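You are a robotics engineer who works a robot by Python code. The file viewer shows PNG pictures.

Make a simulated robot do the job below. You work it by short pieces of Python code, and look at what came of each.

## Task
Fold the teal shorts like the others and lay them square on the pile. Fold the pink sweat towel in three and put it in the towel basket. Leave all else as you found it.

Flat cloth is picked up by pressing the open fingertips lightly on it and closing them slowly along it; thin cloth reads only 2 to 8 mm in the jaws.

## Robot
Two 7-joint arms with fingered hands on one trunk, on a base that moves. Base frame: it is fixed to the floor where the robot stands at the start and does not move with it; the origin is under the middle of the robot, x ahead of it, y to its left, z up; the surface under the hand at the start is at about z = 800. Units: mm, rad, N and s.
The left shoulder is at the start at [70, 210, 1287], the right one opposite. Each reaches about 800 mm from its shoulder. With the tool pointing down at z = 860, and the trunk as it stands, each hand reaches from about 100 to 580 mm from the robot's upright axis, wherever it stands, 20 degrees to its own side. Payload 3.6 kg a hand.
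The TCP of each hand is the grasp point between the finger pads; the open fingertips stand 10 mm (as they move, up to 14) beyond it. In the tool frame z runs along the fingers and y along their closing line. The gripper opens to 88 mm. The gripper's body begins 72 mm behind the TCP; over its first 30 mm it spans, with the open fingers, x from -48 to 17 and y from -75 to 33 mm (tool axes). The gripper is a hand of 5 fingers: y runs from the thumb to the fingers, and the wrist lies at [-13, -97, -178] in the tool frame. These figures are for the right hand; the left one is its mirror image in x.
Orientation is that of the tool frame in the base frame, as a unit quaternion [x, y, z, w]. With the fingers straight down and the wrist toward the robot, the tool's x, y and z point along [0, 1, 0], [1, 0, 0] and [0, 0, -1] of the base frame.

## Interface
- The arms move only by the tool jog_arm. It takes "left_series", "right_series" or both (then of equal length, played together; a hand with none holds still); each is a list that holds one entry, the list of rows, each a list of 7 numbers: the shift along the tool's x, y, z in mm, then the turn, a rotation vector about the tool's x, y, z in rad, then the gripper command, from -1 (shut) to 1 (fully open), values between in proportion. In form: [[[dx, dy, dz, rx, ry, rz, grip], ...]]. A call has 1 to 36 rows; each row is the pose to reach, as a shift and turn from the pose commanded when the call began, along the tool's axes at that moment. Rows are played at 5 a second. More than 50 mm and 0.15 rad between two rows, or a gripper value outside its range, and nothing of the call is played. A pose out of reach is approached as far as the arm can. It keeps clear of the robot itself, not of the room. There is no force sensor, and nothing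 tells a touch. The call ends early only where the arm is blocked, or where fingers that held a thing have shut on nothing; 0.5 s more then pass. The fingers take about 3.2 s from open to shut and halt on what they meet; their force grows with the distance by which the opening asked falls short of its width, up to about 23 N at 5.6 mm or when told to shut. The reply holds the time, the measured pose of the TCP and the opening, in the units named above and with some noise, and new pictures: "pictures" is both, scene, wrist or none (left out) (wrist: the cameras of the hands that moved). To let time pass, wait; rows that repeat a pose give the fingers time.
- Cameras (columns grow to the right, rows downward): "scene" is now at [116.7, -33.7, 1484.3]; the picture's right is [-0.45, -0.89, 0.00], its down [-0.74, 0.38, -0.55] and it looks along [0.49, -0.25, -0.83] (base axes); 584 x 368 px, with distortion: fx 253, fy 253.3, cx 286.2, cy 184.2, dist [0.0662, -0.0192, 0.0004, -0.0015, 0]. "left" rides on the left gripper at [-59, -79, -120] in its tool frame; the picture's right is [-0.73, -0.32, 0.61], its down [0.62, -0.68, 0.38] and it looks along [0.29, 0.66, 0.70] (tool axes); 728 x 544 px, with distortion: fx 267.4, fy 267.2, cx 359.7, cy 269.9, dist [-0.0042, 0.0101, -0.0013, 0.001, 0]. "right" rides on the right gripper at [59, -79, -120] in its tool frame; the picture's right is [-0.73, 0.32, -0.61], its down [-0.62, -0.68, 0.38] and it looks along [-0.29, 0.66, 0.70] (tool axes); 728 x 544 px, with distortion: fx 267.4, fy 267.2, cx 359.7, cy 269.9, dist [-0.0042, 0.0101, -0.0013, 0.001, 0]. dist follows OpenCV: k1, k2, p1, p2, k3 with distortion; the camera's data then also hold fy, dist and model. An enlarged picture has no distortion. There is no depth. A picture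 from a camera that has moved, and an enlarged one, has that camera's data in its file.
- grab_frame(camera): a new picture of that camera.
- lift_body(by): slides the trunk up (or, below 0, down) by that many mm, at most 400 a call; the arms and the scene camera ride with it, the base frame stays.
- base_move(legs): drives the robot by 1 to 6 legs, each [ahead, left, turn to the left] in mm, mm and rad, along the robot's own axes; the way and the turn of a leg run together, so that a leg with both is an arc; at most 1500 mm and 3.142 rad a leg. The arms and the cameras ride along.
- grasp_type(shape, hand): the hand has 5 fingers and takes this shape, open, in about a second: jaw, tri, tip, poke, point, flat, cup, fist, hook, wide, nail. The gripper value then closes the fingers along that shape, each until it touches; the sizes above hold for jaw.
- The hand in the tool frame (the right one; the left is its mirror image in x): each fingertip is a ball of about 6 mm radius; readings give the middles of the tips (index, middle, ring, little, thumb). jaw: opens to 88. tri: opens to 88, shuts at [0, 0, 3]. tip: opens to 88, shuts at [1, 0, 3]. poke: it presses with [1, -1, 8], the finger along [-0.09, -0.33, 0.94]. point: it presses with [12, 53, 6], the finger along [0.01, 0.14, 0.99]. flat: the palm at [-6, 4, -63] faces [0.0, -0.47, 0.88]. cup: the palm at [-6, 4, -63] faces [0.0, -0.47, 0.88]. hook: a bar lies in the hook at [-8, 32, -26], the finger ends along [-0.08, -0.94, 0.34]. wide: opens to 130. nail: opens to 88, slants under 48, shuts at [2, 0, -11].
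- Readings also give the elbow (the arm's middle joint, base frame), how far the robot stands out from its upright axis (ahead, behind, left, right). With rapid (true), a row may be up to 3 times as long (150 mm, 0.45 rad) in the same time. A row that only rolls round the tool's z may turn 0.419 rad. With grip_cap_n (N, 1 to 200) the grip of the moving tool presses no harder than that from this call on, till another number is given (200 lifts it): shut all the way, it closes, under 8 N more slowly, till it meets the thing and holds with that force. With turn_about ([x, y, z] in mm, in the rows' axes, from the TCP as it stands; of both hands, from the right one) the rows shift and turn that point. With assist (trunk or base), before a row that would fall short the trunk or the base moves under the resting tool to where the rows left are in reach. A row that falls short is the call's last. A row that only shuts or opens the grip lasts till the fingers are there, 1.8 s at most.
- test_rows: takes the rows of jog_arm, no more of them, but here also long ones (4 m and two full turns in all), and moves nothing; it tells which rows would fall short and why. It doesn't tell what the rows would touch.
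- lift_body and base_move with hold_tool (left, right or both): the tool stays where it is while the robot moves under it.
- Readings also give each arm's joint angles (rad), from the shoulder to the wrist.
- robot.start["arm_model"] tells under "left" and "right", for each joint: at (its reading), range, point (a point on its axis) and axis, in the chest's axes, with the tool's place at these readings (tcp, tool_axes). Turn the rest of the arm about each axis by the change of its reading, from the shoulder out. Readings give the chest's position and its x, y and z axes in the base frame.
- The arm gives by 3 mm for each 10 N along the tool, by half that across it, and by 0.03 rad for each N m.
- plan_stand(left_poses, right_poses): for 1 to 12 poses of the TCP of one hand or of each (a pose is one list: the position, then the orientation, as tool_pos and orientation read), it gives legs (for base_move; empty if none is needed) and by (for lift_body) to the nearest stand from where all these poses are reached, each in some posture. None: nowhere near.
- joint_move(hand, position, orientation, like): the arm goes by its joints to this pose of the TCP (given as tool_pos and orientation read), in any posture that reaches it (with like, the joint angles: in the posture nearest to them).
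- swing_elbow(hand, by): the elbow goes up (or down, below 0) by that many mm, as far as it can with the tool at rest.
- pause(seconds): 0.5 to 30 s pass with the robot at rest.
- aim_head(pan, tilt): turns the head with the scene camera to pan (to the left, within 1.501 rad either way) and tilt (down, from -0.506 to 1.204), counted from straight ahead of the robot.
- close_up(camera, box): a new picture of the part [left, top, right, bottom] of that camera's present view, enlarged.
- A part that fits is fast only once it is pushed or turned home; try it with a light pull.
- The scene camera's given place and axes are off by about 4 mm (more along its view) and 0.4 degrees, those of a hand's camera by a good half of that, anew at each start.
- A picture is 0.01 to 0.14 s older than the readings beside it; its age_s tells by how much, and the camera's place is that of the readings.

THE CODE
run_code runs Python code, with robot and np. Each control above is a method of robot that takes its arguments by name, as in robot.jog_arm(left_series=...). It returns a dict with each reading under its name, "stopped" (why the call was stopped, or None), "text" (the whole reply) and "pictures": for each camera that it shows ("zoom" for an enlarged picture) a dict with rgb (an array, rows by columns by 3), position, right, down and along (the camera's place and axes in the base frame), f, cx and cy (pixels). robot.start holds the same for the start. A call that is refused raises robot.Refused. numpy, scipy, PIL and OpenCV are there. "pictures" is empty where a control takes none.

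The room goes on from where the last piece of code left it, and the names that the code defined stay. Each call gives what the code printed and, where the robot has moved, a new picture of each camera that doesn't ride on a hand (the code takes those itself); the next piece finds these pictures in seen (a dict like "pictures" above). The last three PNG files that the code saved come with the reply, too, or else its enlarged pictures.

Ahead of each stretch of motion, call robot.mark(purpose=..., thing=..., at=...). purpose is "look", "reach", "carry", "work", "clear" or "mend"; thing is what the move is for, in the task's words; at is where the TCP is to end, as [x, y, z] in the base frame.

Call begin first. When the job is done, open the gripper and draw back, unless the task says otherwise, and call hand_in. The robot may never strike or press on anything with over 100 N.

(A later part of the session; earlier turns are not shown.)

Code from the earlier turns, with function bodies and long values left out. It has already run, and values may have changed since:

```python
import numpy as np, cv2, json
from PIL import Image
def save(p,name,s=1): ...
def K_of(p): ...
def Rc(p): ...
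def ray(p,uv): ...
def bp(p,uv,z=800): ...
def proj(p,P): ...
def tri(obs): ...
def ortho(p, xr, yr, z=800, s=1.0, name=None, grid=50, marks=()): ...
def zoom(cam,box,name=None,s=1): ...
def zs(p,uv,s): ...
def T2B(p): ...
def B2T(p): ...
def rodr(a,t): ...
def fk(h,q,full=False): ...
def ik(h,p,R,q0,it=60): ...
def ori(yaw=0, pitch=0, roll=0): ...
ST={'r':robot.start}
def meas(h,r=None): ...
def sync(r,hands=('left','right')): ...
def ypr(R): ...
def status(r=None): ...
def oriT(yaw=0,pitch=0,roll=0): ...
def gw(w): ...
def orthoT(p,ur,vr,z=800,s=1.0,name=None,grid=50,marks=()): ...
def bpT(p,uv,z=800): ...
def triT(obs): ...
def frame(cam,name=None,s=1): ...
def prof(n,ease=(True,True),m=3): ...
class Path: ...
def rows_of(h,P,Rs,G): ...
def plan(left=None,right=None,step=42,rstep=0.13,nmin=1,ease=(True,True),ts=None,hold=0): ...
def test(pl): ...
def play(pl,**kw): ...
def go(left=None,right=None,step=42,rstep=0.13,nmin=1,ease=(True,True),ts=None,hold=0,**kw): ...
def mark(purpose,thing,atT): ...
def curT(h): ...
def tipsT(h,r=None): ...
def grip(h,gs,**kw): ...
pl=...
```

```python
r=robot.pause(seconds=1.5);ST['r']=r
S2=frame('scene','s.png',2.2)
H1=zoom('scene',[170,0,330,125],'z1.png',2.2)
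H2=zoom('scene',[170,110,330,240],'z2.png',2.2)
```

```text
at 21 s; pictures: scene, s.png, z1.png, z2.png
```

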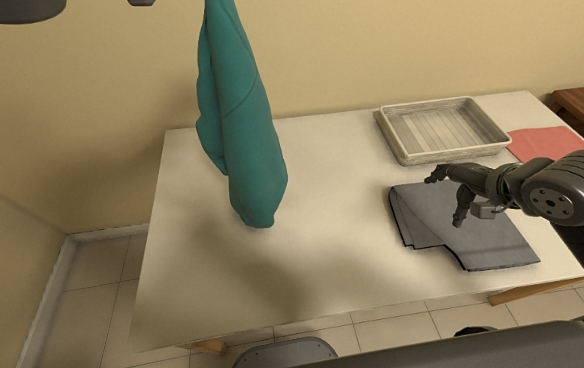

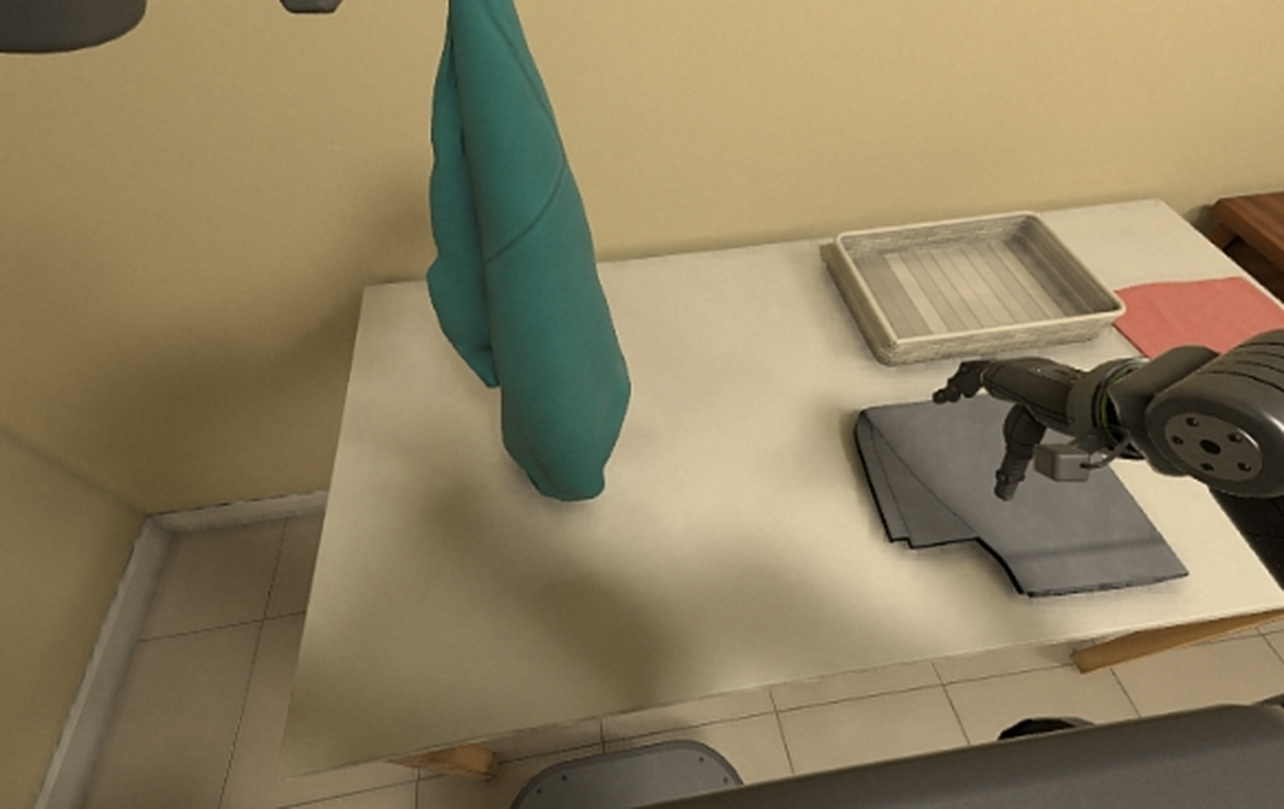

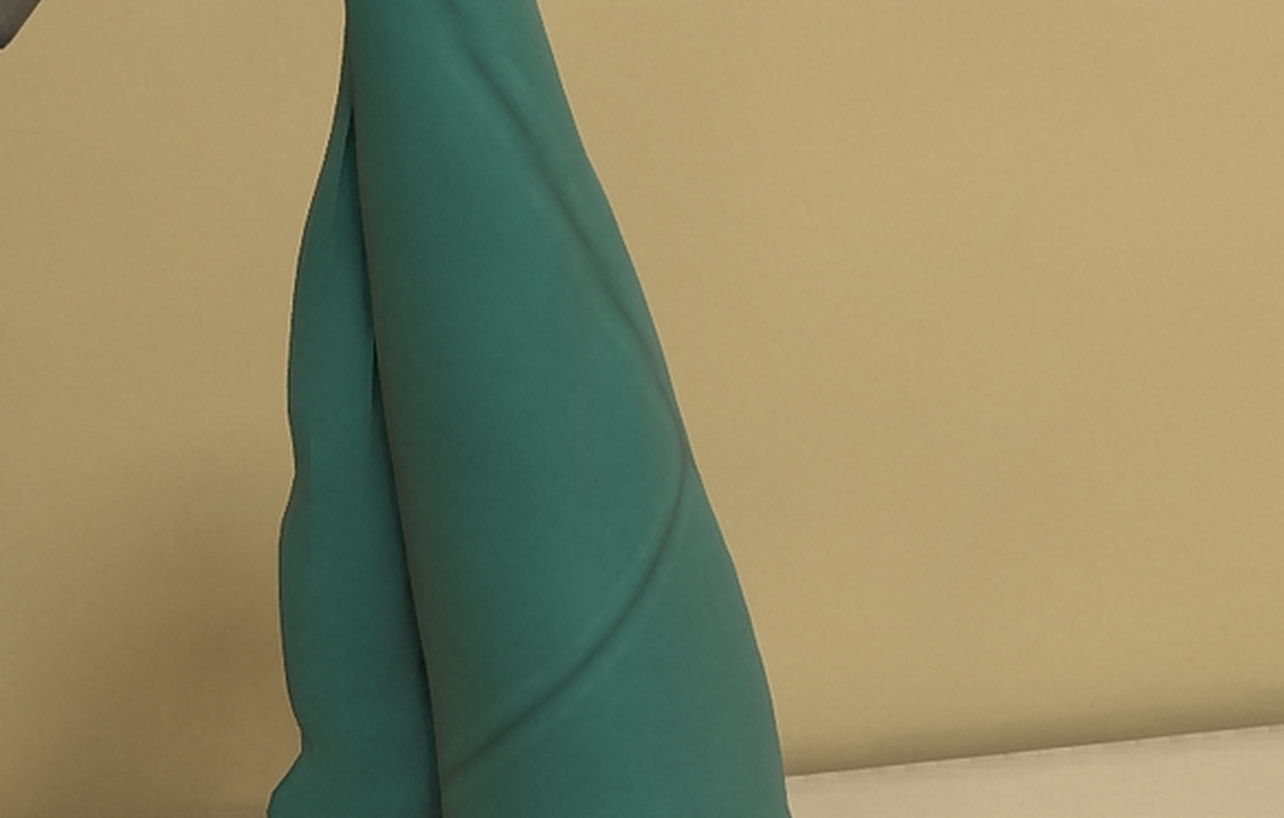

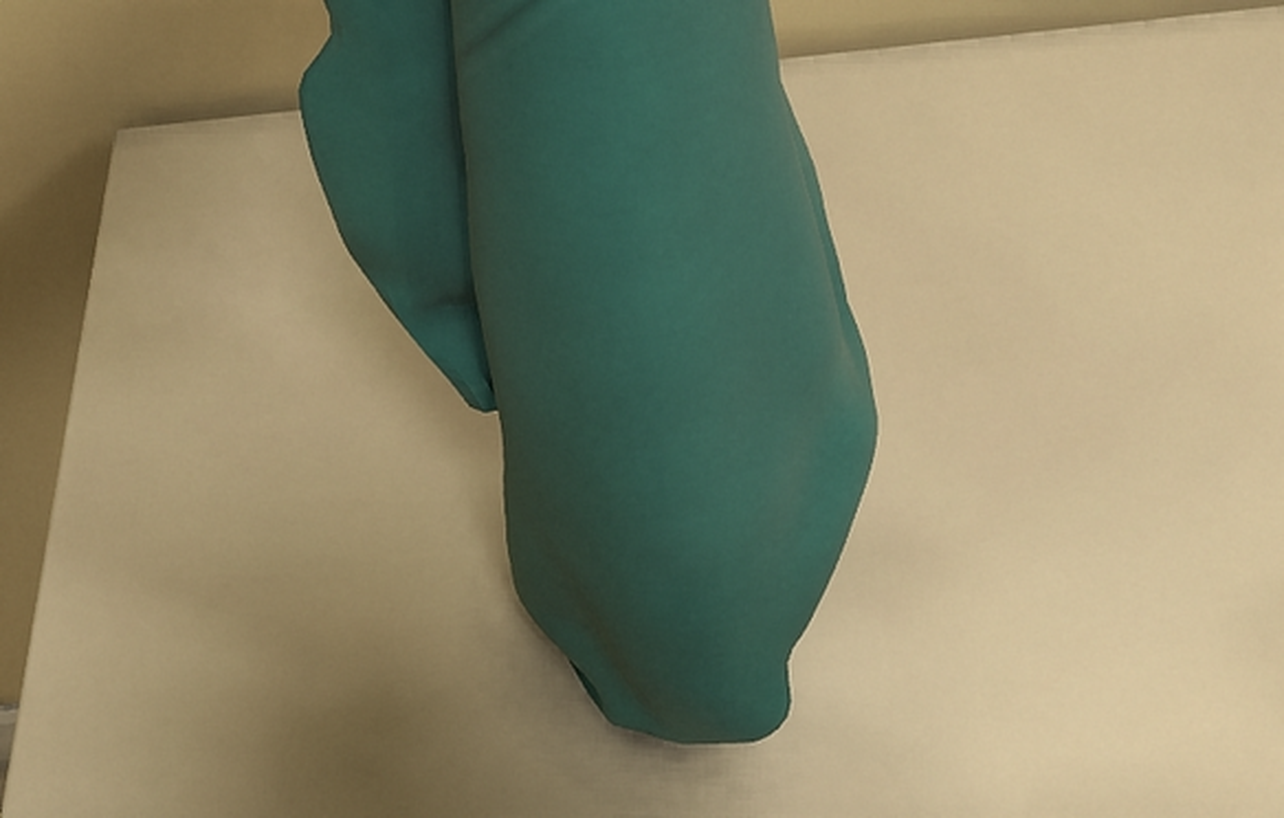

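```python
for end,o in [((650,-170,1060),oriT(35,0,75)),((680,-170,1060),oriT(45,10,70))]:
    pl=plan(right=[(end,o,gw(70))]);print(end);test(pl)
H3=zoom('scene',[215,60,300,150],'z1.png',2.2)
```

```text
(650, -170, 1060)
15 rows: every row is in reach
right fingertips at the last pose, as now bent (base frame): [[642.0, -282.0, 1065.0], [644.0, -284.0, 1051.0], [647.0, -290.0, 1039.0], [652.0, -308.0, 1030.0], [552.0, -322.0, 1061.0]]
(680, -170, 1060)
14 rows: every row is in reach
right fingertips at the last pose, as now bent (base frame): [[671.0, -288.0, 1068.0], [674.0, -290.0, 1055.0], [678.0, -297.0, 1042.0], [684.0, -316.0, 1035.0], [581.0, -329.0, 1058.0]]
at 21 s; pictures: scene, z1.png
```

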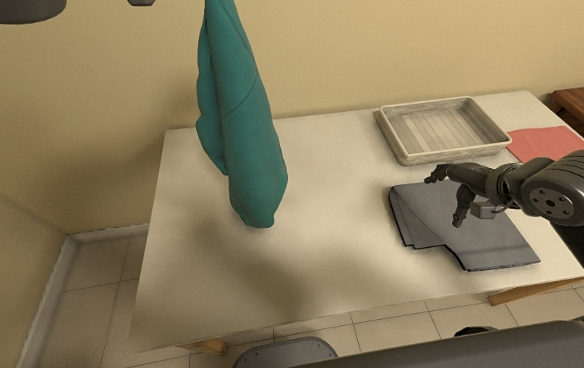

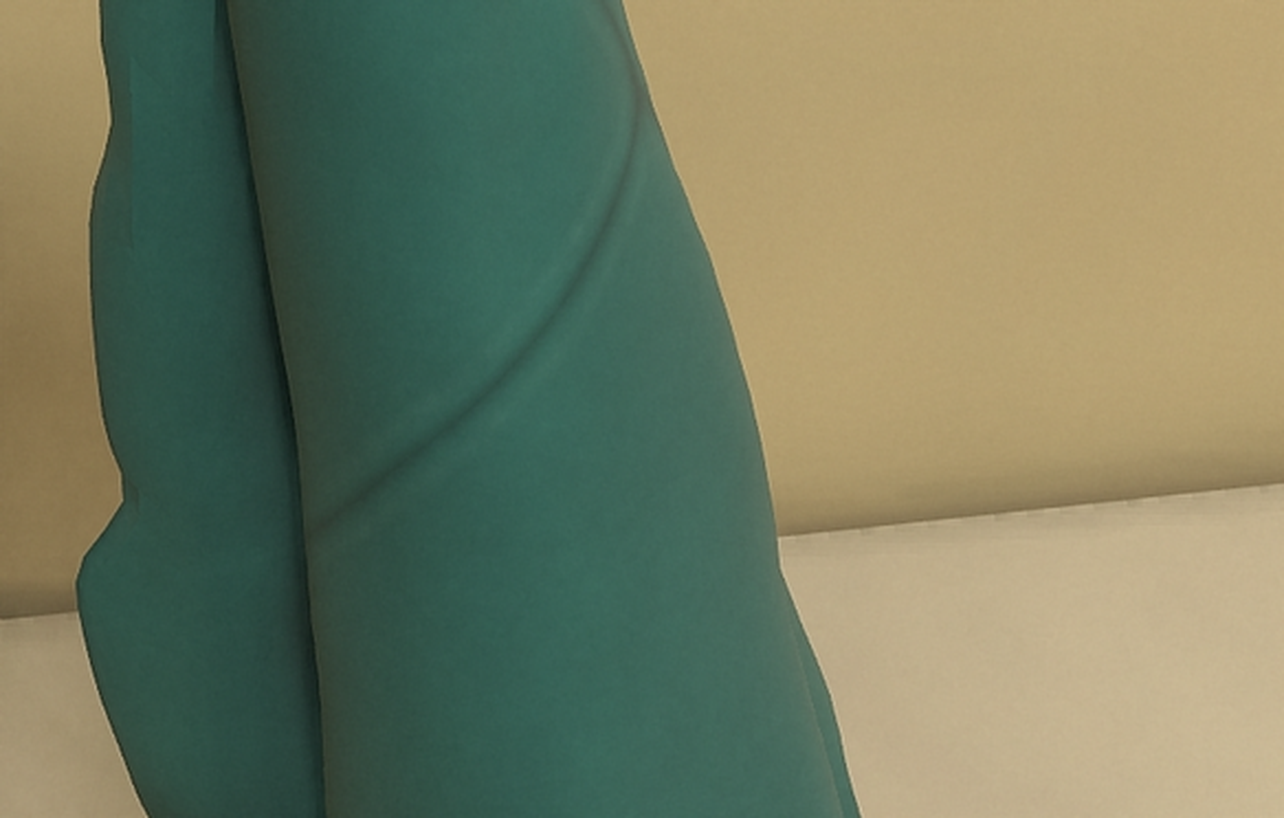

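```python
mark('reach','teal shorts',(680,-170,1060))
r=go(right=[((680,-170,1060),oriT(45,10,70),gw(70))])
R3=frame('right','r.png',1.6);S3=frame('scene')
```

```text
t 24.3 stopped None base T [120.   4.] hd -0.3 chest z 1286.7
  left T [ 659.5   42.  1390.7] cmd [ 660.   40. 1390.] ypr [-30.   49.8  -0. ] w 0.8 elbow [ 352.  408. 1466.] q [ 2.47  0.75 -2.08  2.13  0.48 -0.64  1.78]
  right T [ 680.6 -170.1 1060.1] cmd [ 680. -170. 1060.] ypr [44.9  9.8 70.2] w 70.3 elbow [ 406. -366. 1143.] q [ 0.91  0.62 -0.79  0.89  2.3  -1.42 -0.3 ]
at 25 s; pictures: scene, r.png
```

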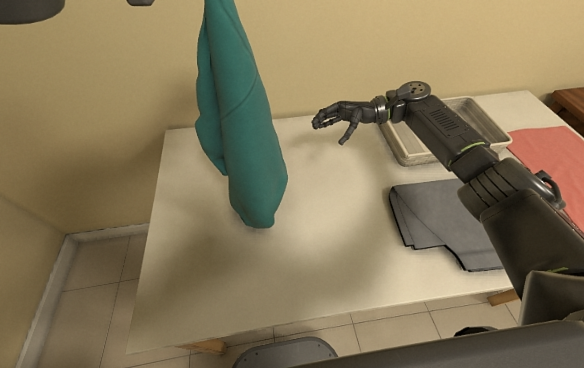

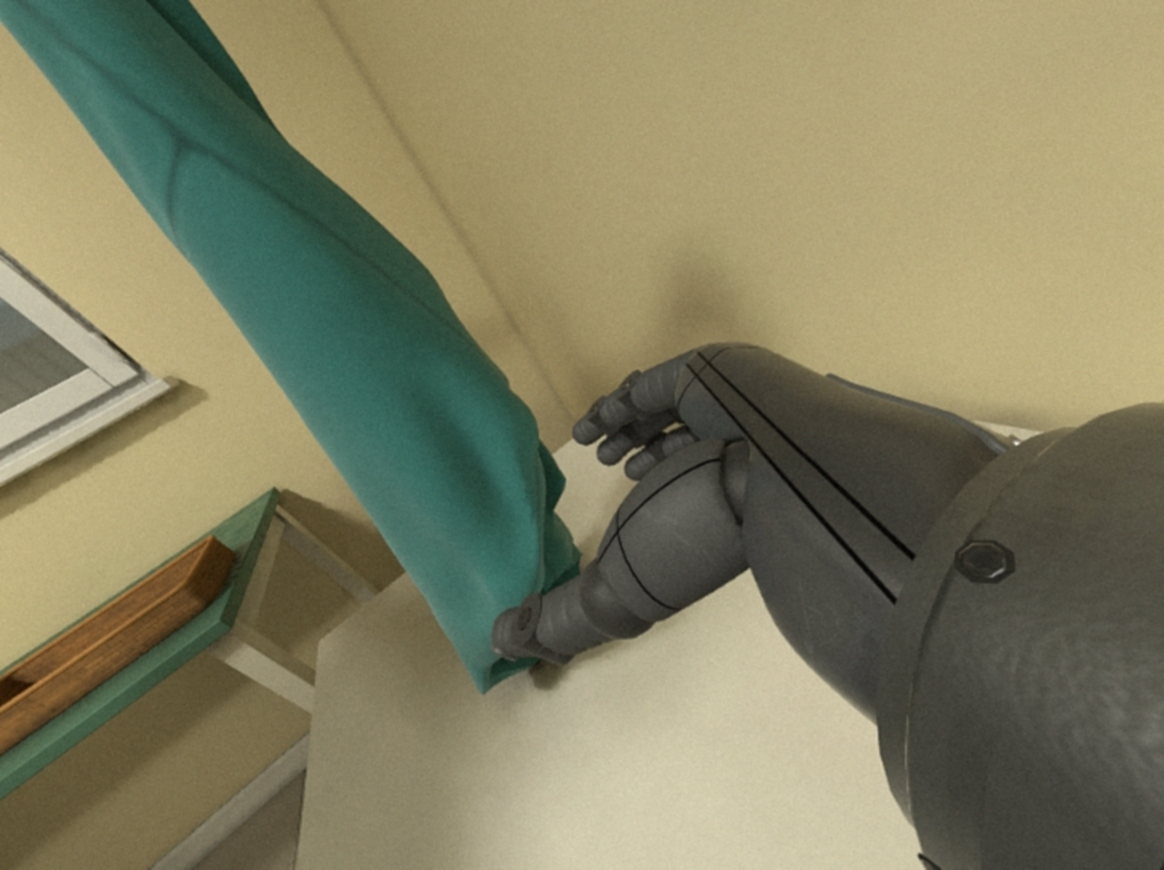

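```python
def upright(p,targetT,half=300,N=1000,name=None,asp=1.0):
    o=np.array(p['position']);t=T2B(targetT);a=t-o;d=np.linalg.norm(a);a/=d
    rt=np.cross(a,[0,0,1]);rt/=np.linalg.norm(rt);dn=np.cross(a,rt);f=N/2*d/half;W=int(N*asp)
    xx,yy=np.meshgrid(np.arange(W)-W/2,np.arange(N)-N/2)
    D=a+xx[...,None]/f*rt+yy[...,None]/f*dn
    uv=proj(p,o+D.reshape(-1,3)*100).astype(np.float32)
    im=cv2.remap(p['rgb'].astype(np.uint8),uv[:,0].reshape(N,W),uv[:,1].reshape(N,W),cv2.INTER_CUBIC)
    q=dict(position=o,right=rt,down=dn,along=a,f=f,cx=W/2,cy=N/2,rgb=im)
    if name: save(q,name)
    return q
U=upright(R3,(660,40,1060),330,1000,'u.png',0.8)
Zr=zoom('right',[200,130,420,400],'z1.png',1.6)
for end,o in [((660,40,1400),oriT(-100,30)),((620,40,1400),oriT(-110,20)),((600,40,1400),oriT(-90,40)),((560,40,1400),oriT(-120,20))]:
    pl=plan(left=[(end,o)]);print(end);test(pl)
```

```text
(660, 40, 1400)
13 rows: every row is in reach
left fingertips at the last pose, as now bent (base frame): [[643.0, -107.0, 1401.0], [658.0, -108.0, 1400.0], [674.0, -109.0, 1399.0], [688.0, -109.0, 1409.0], [648.0, -95.0, 1399.0]]
(620, 40, 1400)
15 rows: left hand would fall short: row 14, 15 (row 14: joint 6 at its end (1 is at the shoulder); short by 3.0 mm and 0.07 rad; the last pose is in reach with the trunk moved by 50.0 mm; with assist the robot looks for a place from which the rows are in reach)
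left fingertips at the last pose, as now bent (base frame): [[603.0, -97.0, 1399.0], [618.0, -100.0, 1399.0], [633.0, -103.0, 1399.0], [646.0, -108.0, 1410.0], [610.0, -85.0, 1399.0]]
(600, 40, 1400)
12 rows: every row is in reach
left fingertips at the last pose, as now bent (base frame): [[586.0, -96.0, 1403.0], [601.0, -94.0, 1401.0], [617.0, -92.0, 1399.0], [631.0, -89.0, 1408.0], [589.0, -83.0, 1398.0]]
(560, 40, 1400)
16 rows: left hand would fall short: row 15, 16 (row 15: joint 6 at its end (1 is at the shoulder); short by 4.0 mm and 0.087 rad; the last pose is in reach with the trunk moved by 100.0 mm; with assist the robot looks for a place from which the rows are in reach)
left fingertips at the last pose, as now bent (base frame): [[544.0, -82.0, 1399.0], [558.0, -88.0, 1399.0], [572.0, -94.0, 1399.0], [584.0, -101.0, 1410.0], [553.0, -72.0, 1399.0]]
at 25 s; pictures: scene, u.png, z1.png
```

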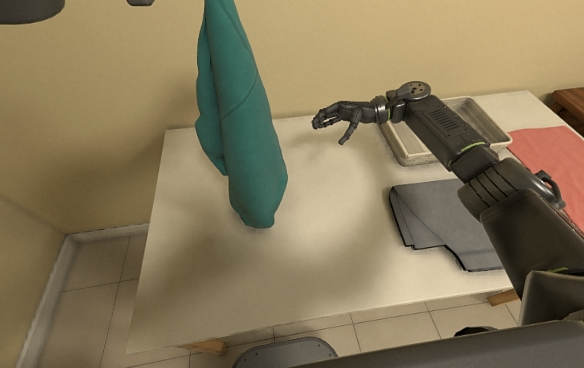

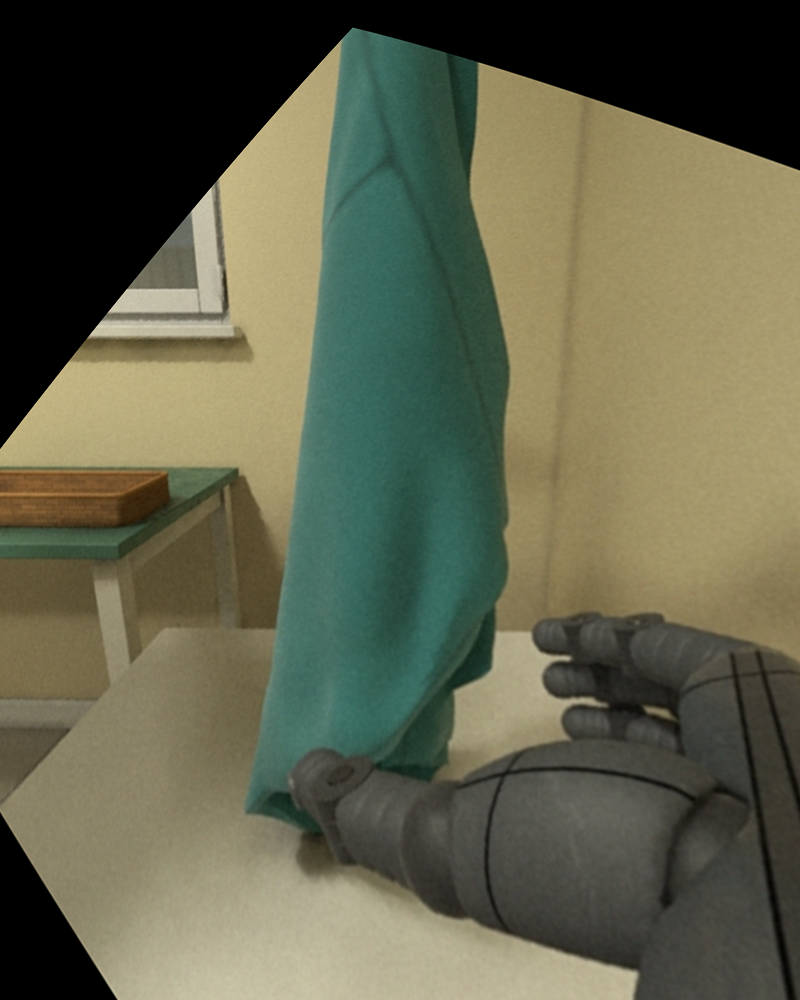

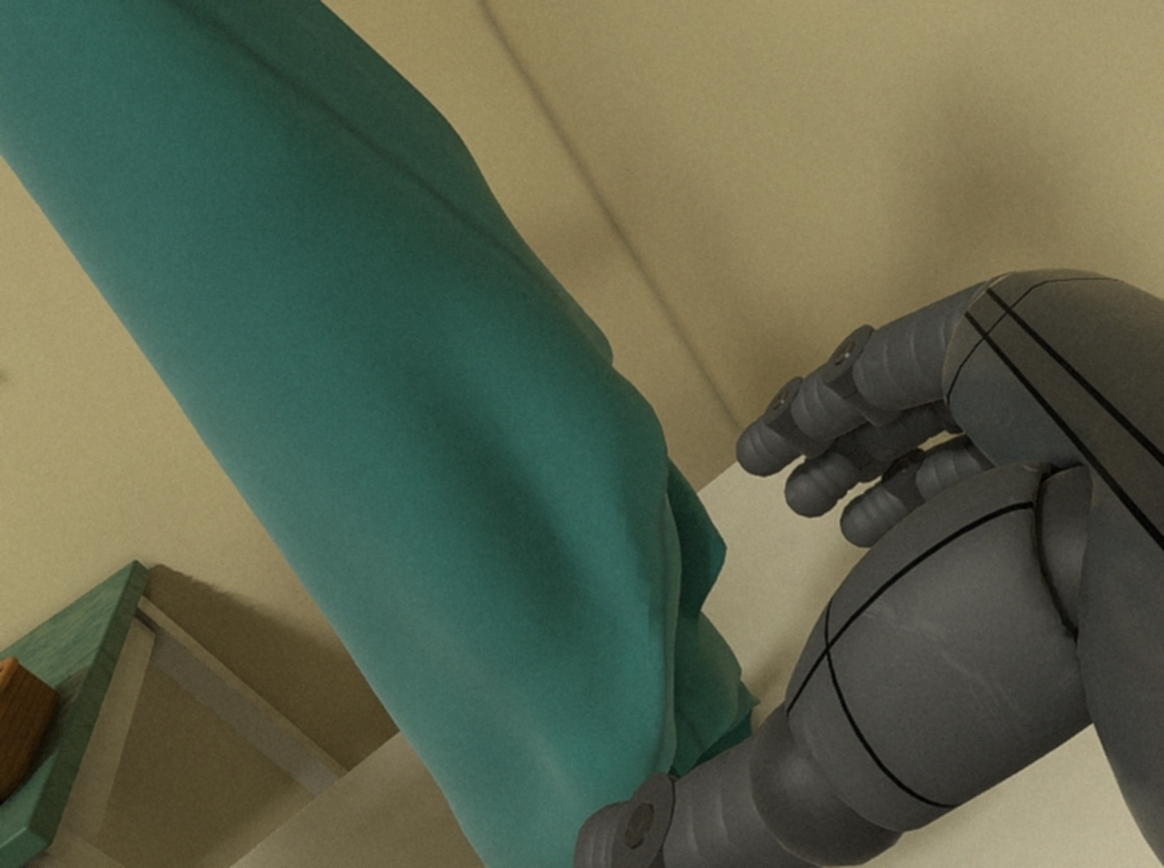

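```python
for end,o in [((600,50,1490),oriT(-110,45)),((580,50,1490),oriT(-120,50)),((600,80,1490),oriT(-130,45)),((600,60,1470),oriT(-120,40))]:
    pl=plan(left=[(end,o)]);print(end);test(pl)
```

```text
(600, 50, 1490)
14 rows: every row is in reach
left fingertips at the last pose, as now bent (base frame): [[586.0, -83.0, 1494.0], [600.0, -86.0, 1491.0], [616.0, -90.0, 1489.0], [630.0, -91.0, 1498.0], [593.0, -72.0, 1488.0]]
(580, 50, 1490)
16 rows: left hand would fall short: row 14, 15, 16 (row 14: joint 6 at its end (1 is at the shoulder); short by 3.0 mm and 0.035 rad; no clear posture reaches the last pose from here; it does with the base 100.0 mm ahead and 0.0 to the left; it does with the tool turned by [-0.105, -0.122, 0.192] rad about the base axes; with assist the robot looks for a place from which the rows are in reach)
left fingertips at the last pose, as now bent (base frame): [[566.0, -76.0, 1494.0], [579.0, -82.0, 1492.0], [594.0, -89.0, 1489.0], [608.0, -92.0, 1497.0], [574.0, -67.0, 1488.0]]
(600, 80, 1490)
17 rows: left hand would fall short: row 13, 14, 15, 16, 17 (row 13: joint 6 at its end (1 is at the shoulder); short by 8.0 mm and 0.122 rad; no clear posture reaches the last pose from here; it does with the base 200.0 mm ahead and 0.0 to the left; it does with the tool turned by [-0.297, -0.227, 0.367] rad about the base axes; with assist the robot looks for a place from which the rows are in reach)
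left fingertips at the last pose, as now bent (base frame): [[591.0, -50.0, 1493.0], [603.0, -58.0, 1491.0], [616.0, -66.0, 1489.0], [630.0, -72.0, 1498.0], [601.0, -42.0, 1488.0]]
(600, 60, 1470)
16 rows: left hand would fall short: row 13, 14, 15, 16 (row 13: joint 6 at its end (1 is at the shoulder); short by 4.0 mm and 0.07 rad; no clear posture reaches the last pose from here; it does with the base 100.0 mm ahead and 0.0 to the left; it does with the tool turned by [-0.14, -0.14, 0.175] rad about the base axes; with assist the robot looks for a place from which the rows are in reach)
left fingertips at the last pose, as now bent (base frame): [[587.0, -71.0, 1473.0], [601.0, -77.0, 1471.0], [615.0, -83.0, 1469.0], [629.0, -87.0, 1478.0], [596.0, -62.0, 1468.0]]
at 25 s; pictures: scene
```

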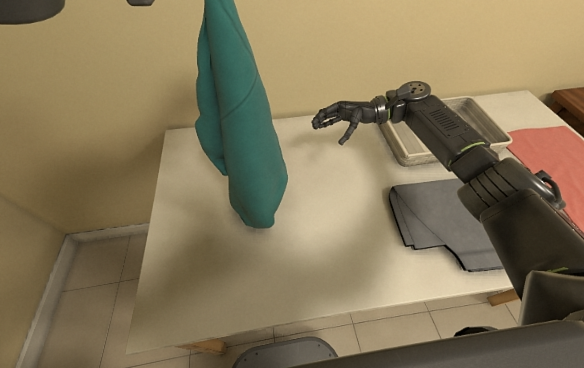

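```python
mark('work','teal shorts',(600,50,1490))
r=go(left=[((600,50,1490),oriT(-110,45))],rstep=0.11)
```

```text
t 29.7 stopped None base T [120.   4.] hd -0.3 chest z 1287.3
  left T [ 600.1   51.2 1488.7] cmd [ 600.   50. 1490.] ypr [-108.6   45.2    0.3] w 0.0 elbow [ 435.  351. 1416.] q [ 2.05  0.55 -1.54  1.06  0.    1.4   2.04]
  right T [ 680.8 -170.1 1059.8] cmd [ 680. -170. 1060.] ypr [44.8  9.6 70.1] w 70.3 elbow [ 406. -366. 1143.] q [ 0.91  0.62 -0.79  0.89  2.3  -1.42 -0.3 ]
at 30 s; pictures: scene
```

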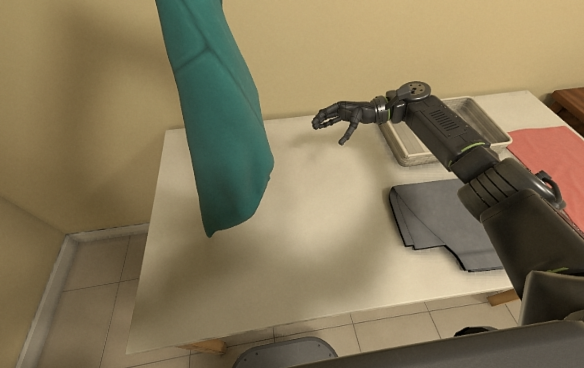

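```python
R4=frame('right');S4=frame('scene','s.png',2.2)
U=upright(R4,(600,50,1130),330,1000,'u.png',0.8)
```

```text
at 30 s; pictures: s.png, u.png
```

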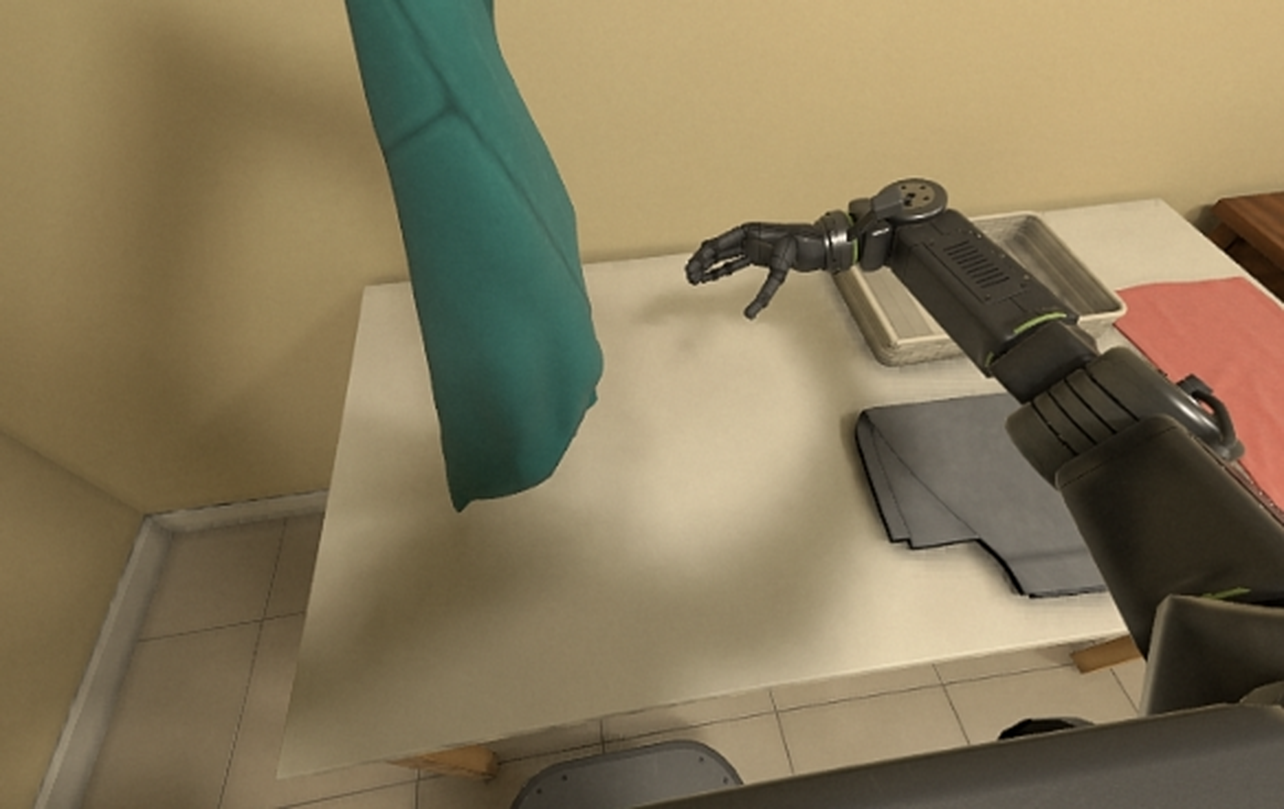

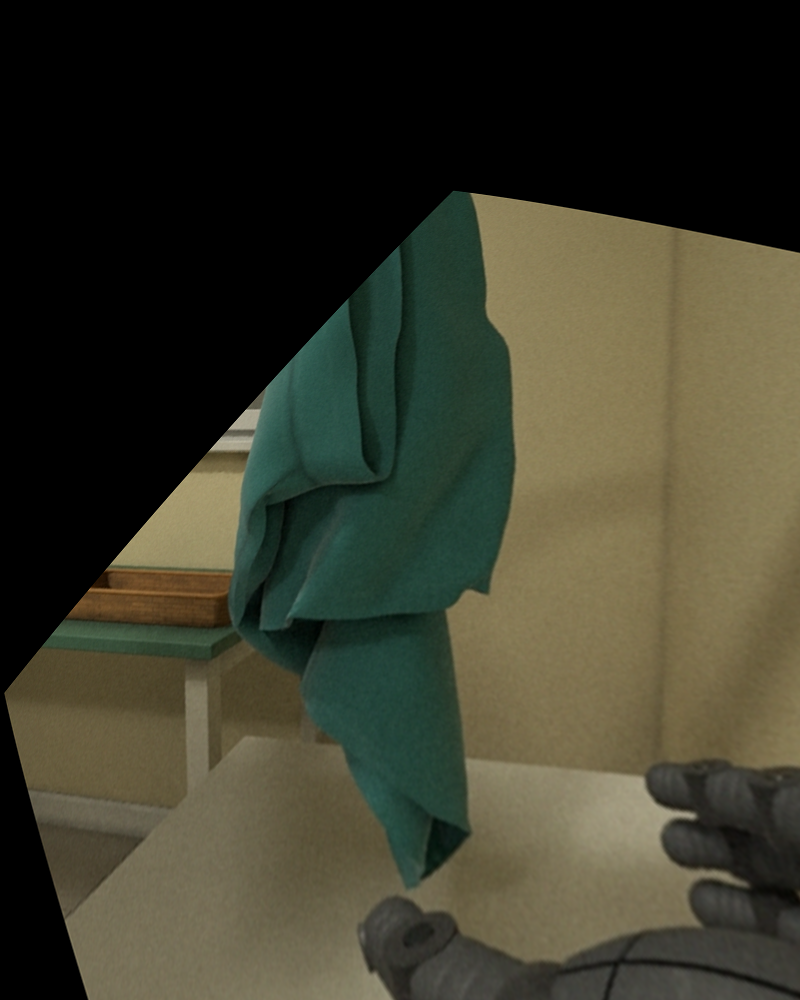

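```python
Pc=U['position']+ray(U,(380,478))[0]*300
uv=proj(R4,Pc)[0];print(uv)
Zc=zoom('right',[0,max(0,uv[1]-130),260,uv[1]+110])
U2=upright(Zc,B2T(Pc),130,900,'u.png',1.0)
o=B2T(U['position']);d=B2T(ray(U,(380,478))[0]);print(o,d)
im=S4['rgb'].copy();im=cv2.resize(im,None,fx=3,fy=3,interpolation=cv2.INTER_CUBIC)
for t in range(260,440,20):
    P=o+d*t;q=(proj(S4,T2B(P))[0]+0.5)*3;print(t,P.round(0),round(np.linalg.norm(P-curT('left'))))
    cv2.circle(im,(int(q[0]),int(q[1])),3,(255,0,0),-1);cv2.putText(im,str(t),(int(q[0])-10,int(q[1])-8-(t//20%2)*12),0,0.35,(255,255,255),1)
Image.fromarray(im[:750,400:1200]).save('s.png')
```

```text
[152.71032684 238.78502222]
[ 667.21953831 -295.75075266 1151.1       ] [-0.22734121  0.97363574 -0.01869259]
260 [ 608.  -43. 1146.] 356
280 [ 604.  -23. 1146.] 352
300 [ 599.   -4. 1145.] 349
320 [ 594.   16. 1145.] 347
340 [ 590.   35. 1145.] 346
360 [ 585.   55. 1144.] 346
380 [ 581.   74. 1144.] 347
400 [ 576.   94. 1144.] 350
420 [ 572.  113. 1143.] 354
at 32 s; pictures: u.png, s.png
```

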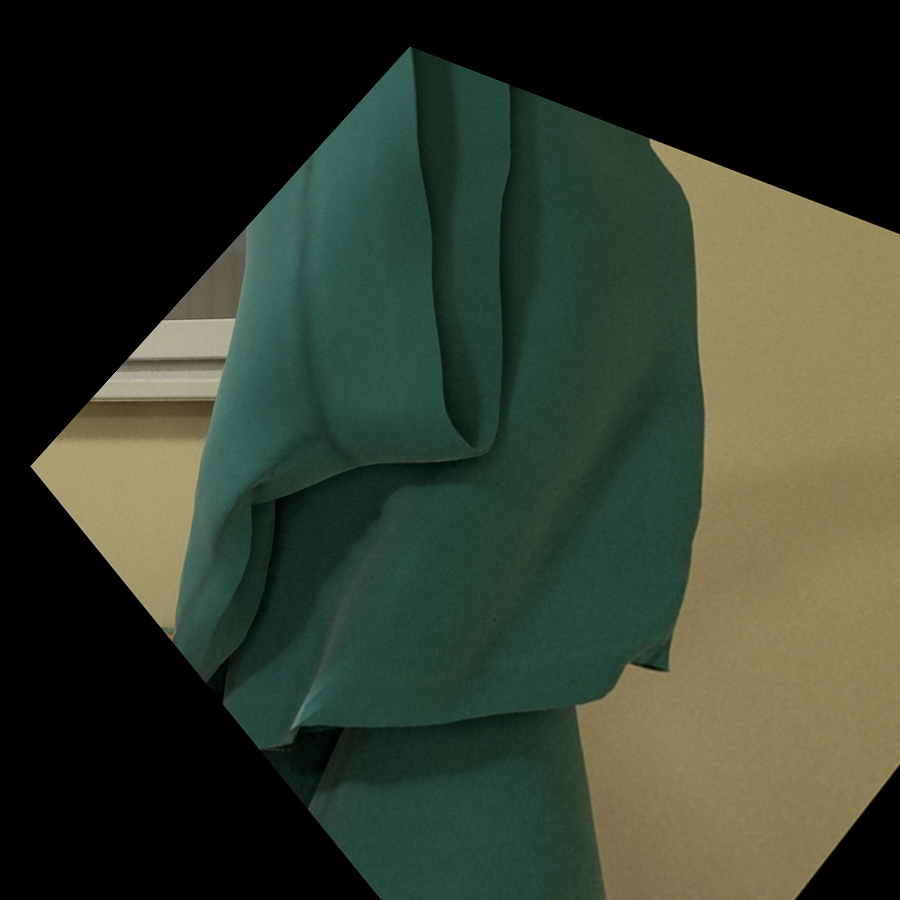

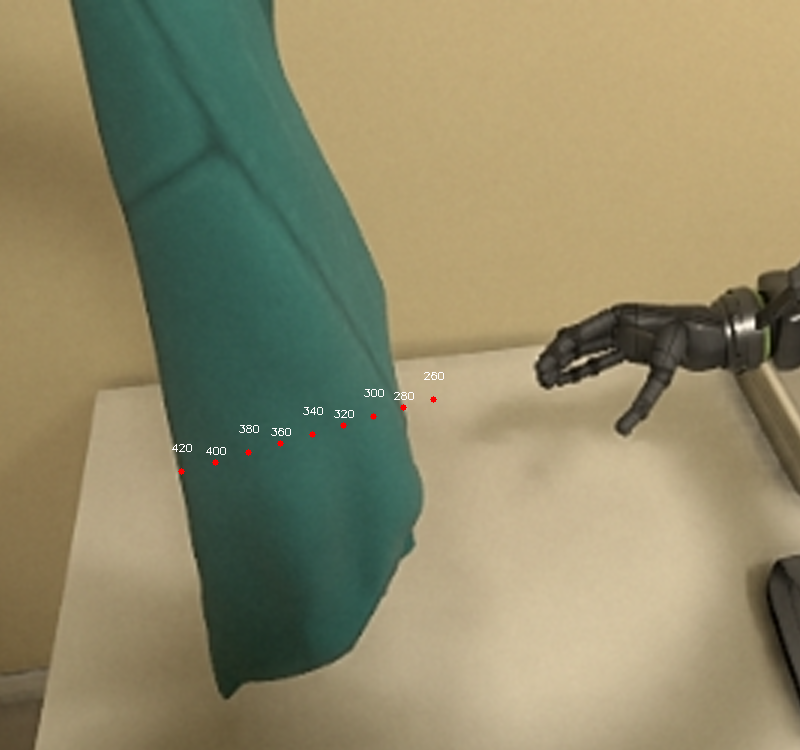

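```python
zoom('left',[290,230,450,380],'l.png',1.2)
r=ST['r'];print(r['left_fingertips'])
q=np.array(r['left_joint angles']);CA=np.array(r['chest axes']).T
for d in (-1.5,-1.0,-0.5,0,0.5,0.9):
    qq=q.copy();qq[6]+=d;P,R=fk('left',qq);print(d,ypr(CA@R).round(0),B2T(CA@R[:,1]).round(2),B2T(CA@R[:,2]).round(2))
for end,o in [((600,50,1490),oriT(-155,5,60)),((600,50,1490),oriT(-165,0,70)),((570,50,1490),oriT(-160,0,70))]:
    pl=plan(left=[(end,o)]);print(end);test(pl)
```

```text
[[-5.8, 9.2, 4.7], [7.4, -0.8, 1.4], [23.0, -1.5, 1.1], [36.1, 0.2, -9.9], [-8.1, -4.4, -0.8]]
-1.5 [-173.  -12.   81.] [-0.95 -0.32 -0.03] [ 0.32 -0.94 -0.15]
-1.0 [-121.   39.   57.] [-0.85 -0.41  0.34] [ 0.24 -0.87 -0.43]
-0.5 [-113.   44.   29.] [-0.59 -0.53  0.61] [ 0.05 -0.77 -0.63]
0 [-109.   45.    0.] [-0.23 -0.67  0.71] [-0.22 -0.67 -0.71]
0.5 [-104.   44.  -28.] [ 0.14 -0.78  0.61] [-0.5  -0.59 -0.63]
0.9 [-99.  41. -51.] [ 0.38 -0.83  0.41] [-0.68 -0.55 -0.48]
(600, 50, 1490)
13 rows: left hand would fall short: row 3, 4, 5, 6, 7, 8, 9, 10, 11, 12, 13 (row 3: joint 6 at its end (1 is at the shoulder); short by 1.0 mm and 0.105 rad; the last pose is in reach with the trunk moved by 50.0 mm; with assist the robot looks for a place from which the rows are in reach)
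left fingertips at the last pose, as now bent (base frame): [[588.0, -81.0, 1481.0], [598.0, -84.0, 1495.0], [601.0, -90.0, 1508.0], [600.0, -87.0, 1525.0], [600.0, -73.0, 1482.0]]
(600, 50, 1490)
14 rows: left hand would fall short: row 3, 4, 5, 6, 7, 8, 9, 10, 11, 12, 13, 14 (row 3: joint 6 at its end (1 is at the shoulder); short by 1.0 mm and 0.087 rad; the last pose is in reach with the trunk moved by 50.0 mm; with assist the robot looks for a place from which the rows are in reach)
left fingertips at the last pose, as now bent (base frame): [[588.0, -81.0, 1481.0], [597.0, -83.0, 1496.0], [599.0, -87.0, 1510.0], [597.0, -81.0, 1526.0], [601.0, -75.0, 1481.0]]
(570, 50, 1490)
14 rows: every row is in reach
left fingertips at the last pose, as now bent (base frame): [[559.0, -77.0, 1481.0], [568.0, -77.0, 1495.0], [570.0, -81.0, 1510.0], [568.0, -75.0, 1526.0], [571.0, -69.0, 1481.0]]
at 35 s; pictures: scene, l.png
```

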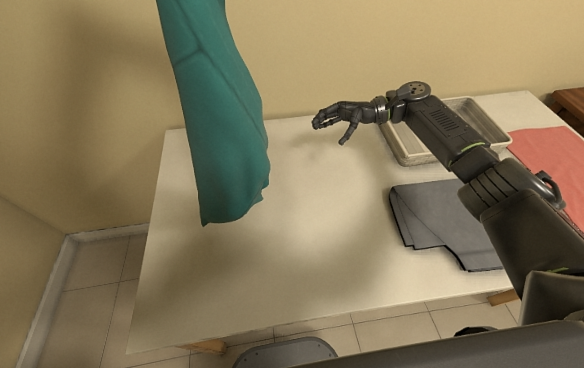

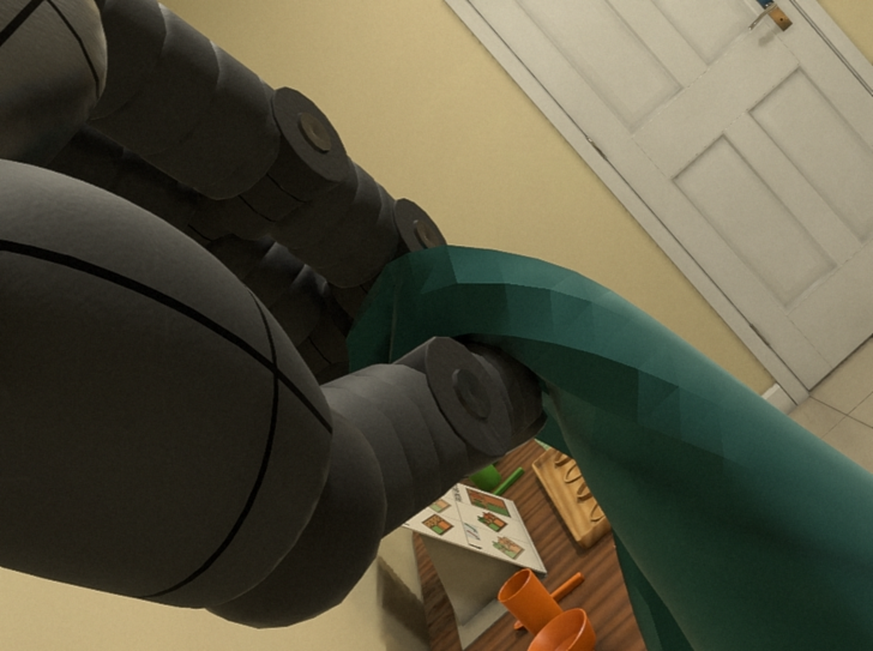

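```python
pl=plan(left=[((570,50,1490),oriT(-160,0,70))],right=[((610,-150,1135),oriT(50,5,70),gw(56))],rstep=0.10);t=test(pl)
if 'every row' in t['text']:
    mark('reach','teal shorts',(610,-150,1135))
    r=play(pl);status(r)
    r=robot.pause(seconds=2);ST['r']=r
```

```text
17 rows: every row is in reach
left fingertips at the last pose, as now bent (base frame): [[559.0, -77.0, 1481.0], [568.0, -77.0, 1495.0], [570.0, -81.0, 1510.0], [568.0, -75.0, 1526.0], [571.0, -69.0, 1481.0]]
right fingertips at the last pose, as now bent (base frame): [[595.0, -250.0, 1141.0], [598.0, -253.0, 1128.0], [603.0, -259.0, 1116.0], [611.0, -273.0, 1107.0], [527.0, -296.0, 1134.0]]
t 39.3 stopped None base T [120.   4.] hd -0.3 chest z 1286.4
  left T [ 570.2   49.9 1487.8] cmd [ 570.   50. 1490.] ypr [-158.     0.5   69.9] w 0.0 elbow [ 419.  395. 1389.] q [ 1.95  0.71 -1.23  1.42 -0.31  1.31  0.98]
  right T [ 609.3 -149.4 1135.9] cmd [ 610. -150. 1135.] ypr [49.9  5.  69.9] w 56.2 elbow [ 376. -413. 1162.] q [ 0.9   0.82 -0.81  1.37  2.37 -1.37 -0.06]
at 41 s; pictures: scene
```

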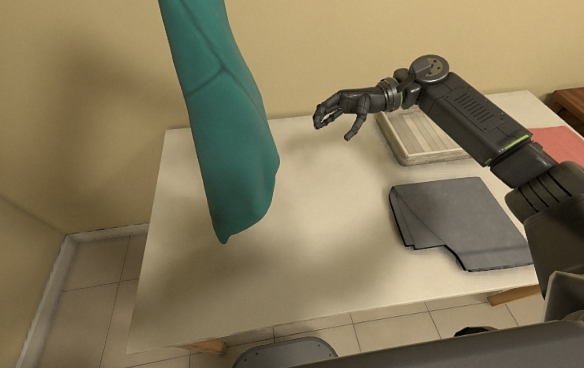

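```python
R5=frame('right');S5=frame('scene');H5=zoom('scene',[170,40,370,200],'s.png',2.2)
U=upright(R5,(570,20,1150),220,1000,'u.png',1)
```

```text
at 42 s; pictures: s.png, u.png
```

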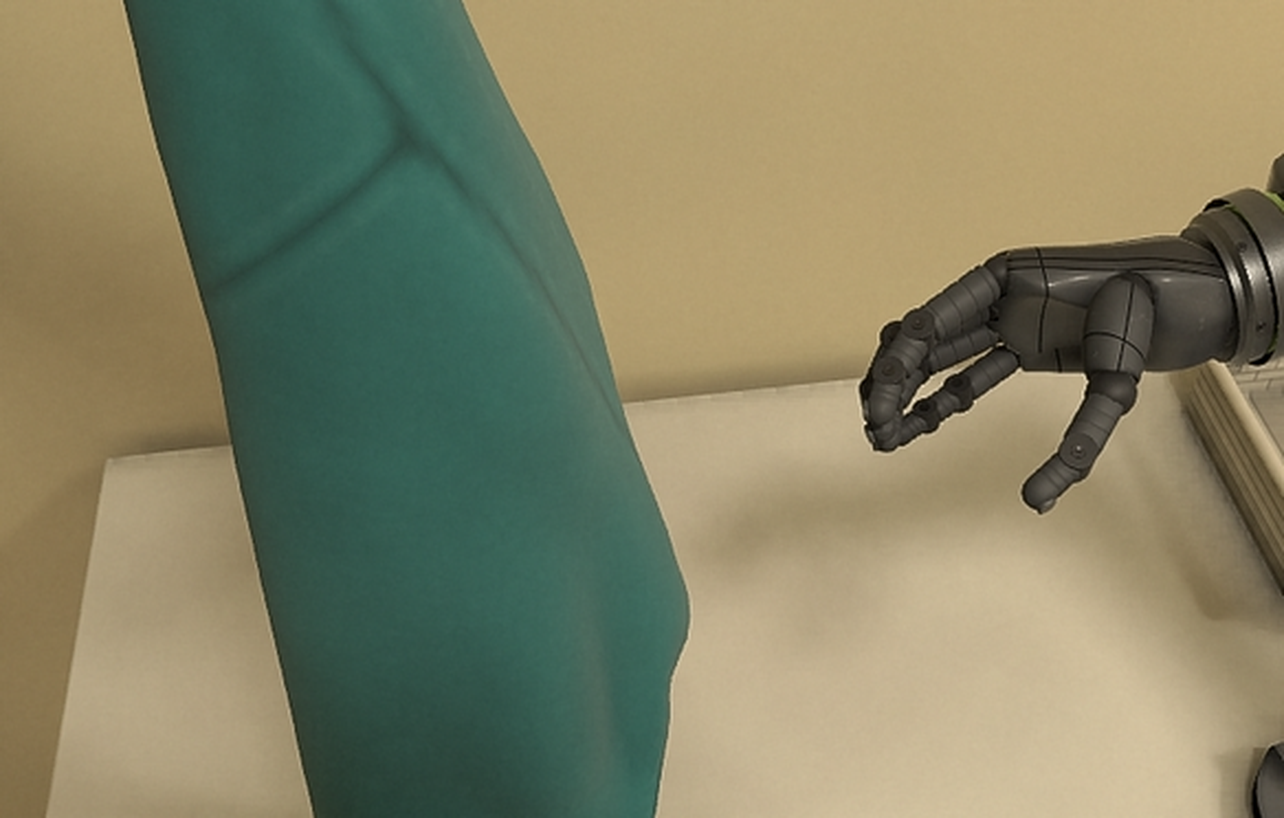

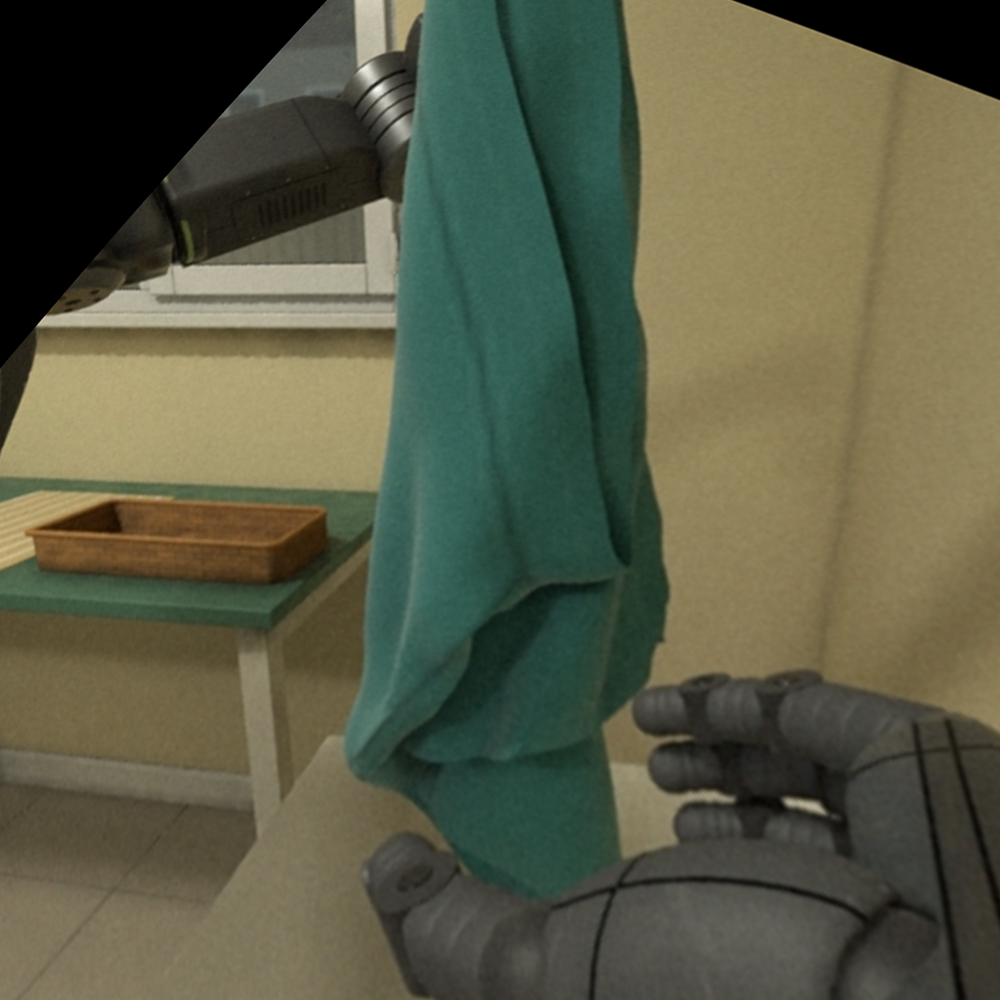

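```python
ims=[]
for i in range(8):
    p=frame('right');u=upright(p,(570,20,1150),170,500,None,0.64);ims.append(u['rgb'])
    r=robot.pause(seconds=0.5);print(r['t'],end=' ')
ST['r']=r
Image.fromarray(np.vstack([np.hstack(ims[:4]),np.hstack(ims[4:])])).save('u.png')
```

```text
42.9 43.5 44.1 44.7 45.2 45.8 46.4 46.9
at 47 s; pictures: scene, u.png
```

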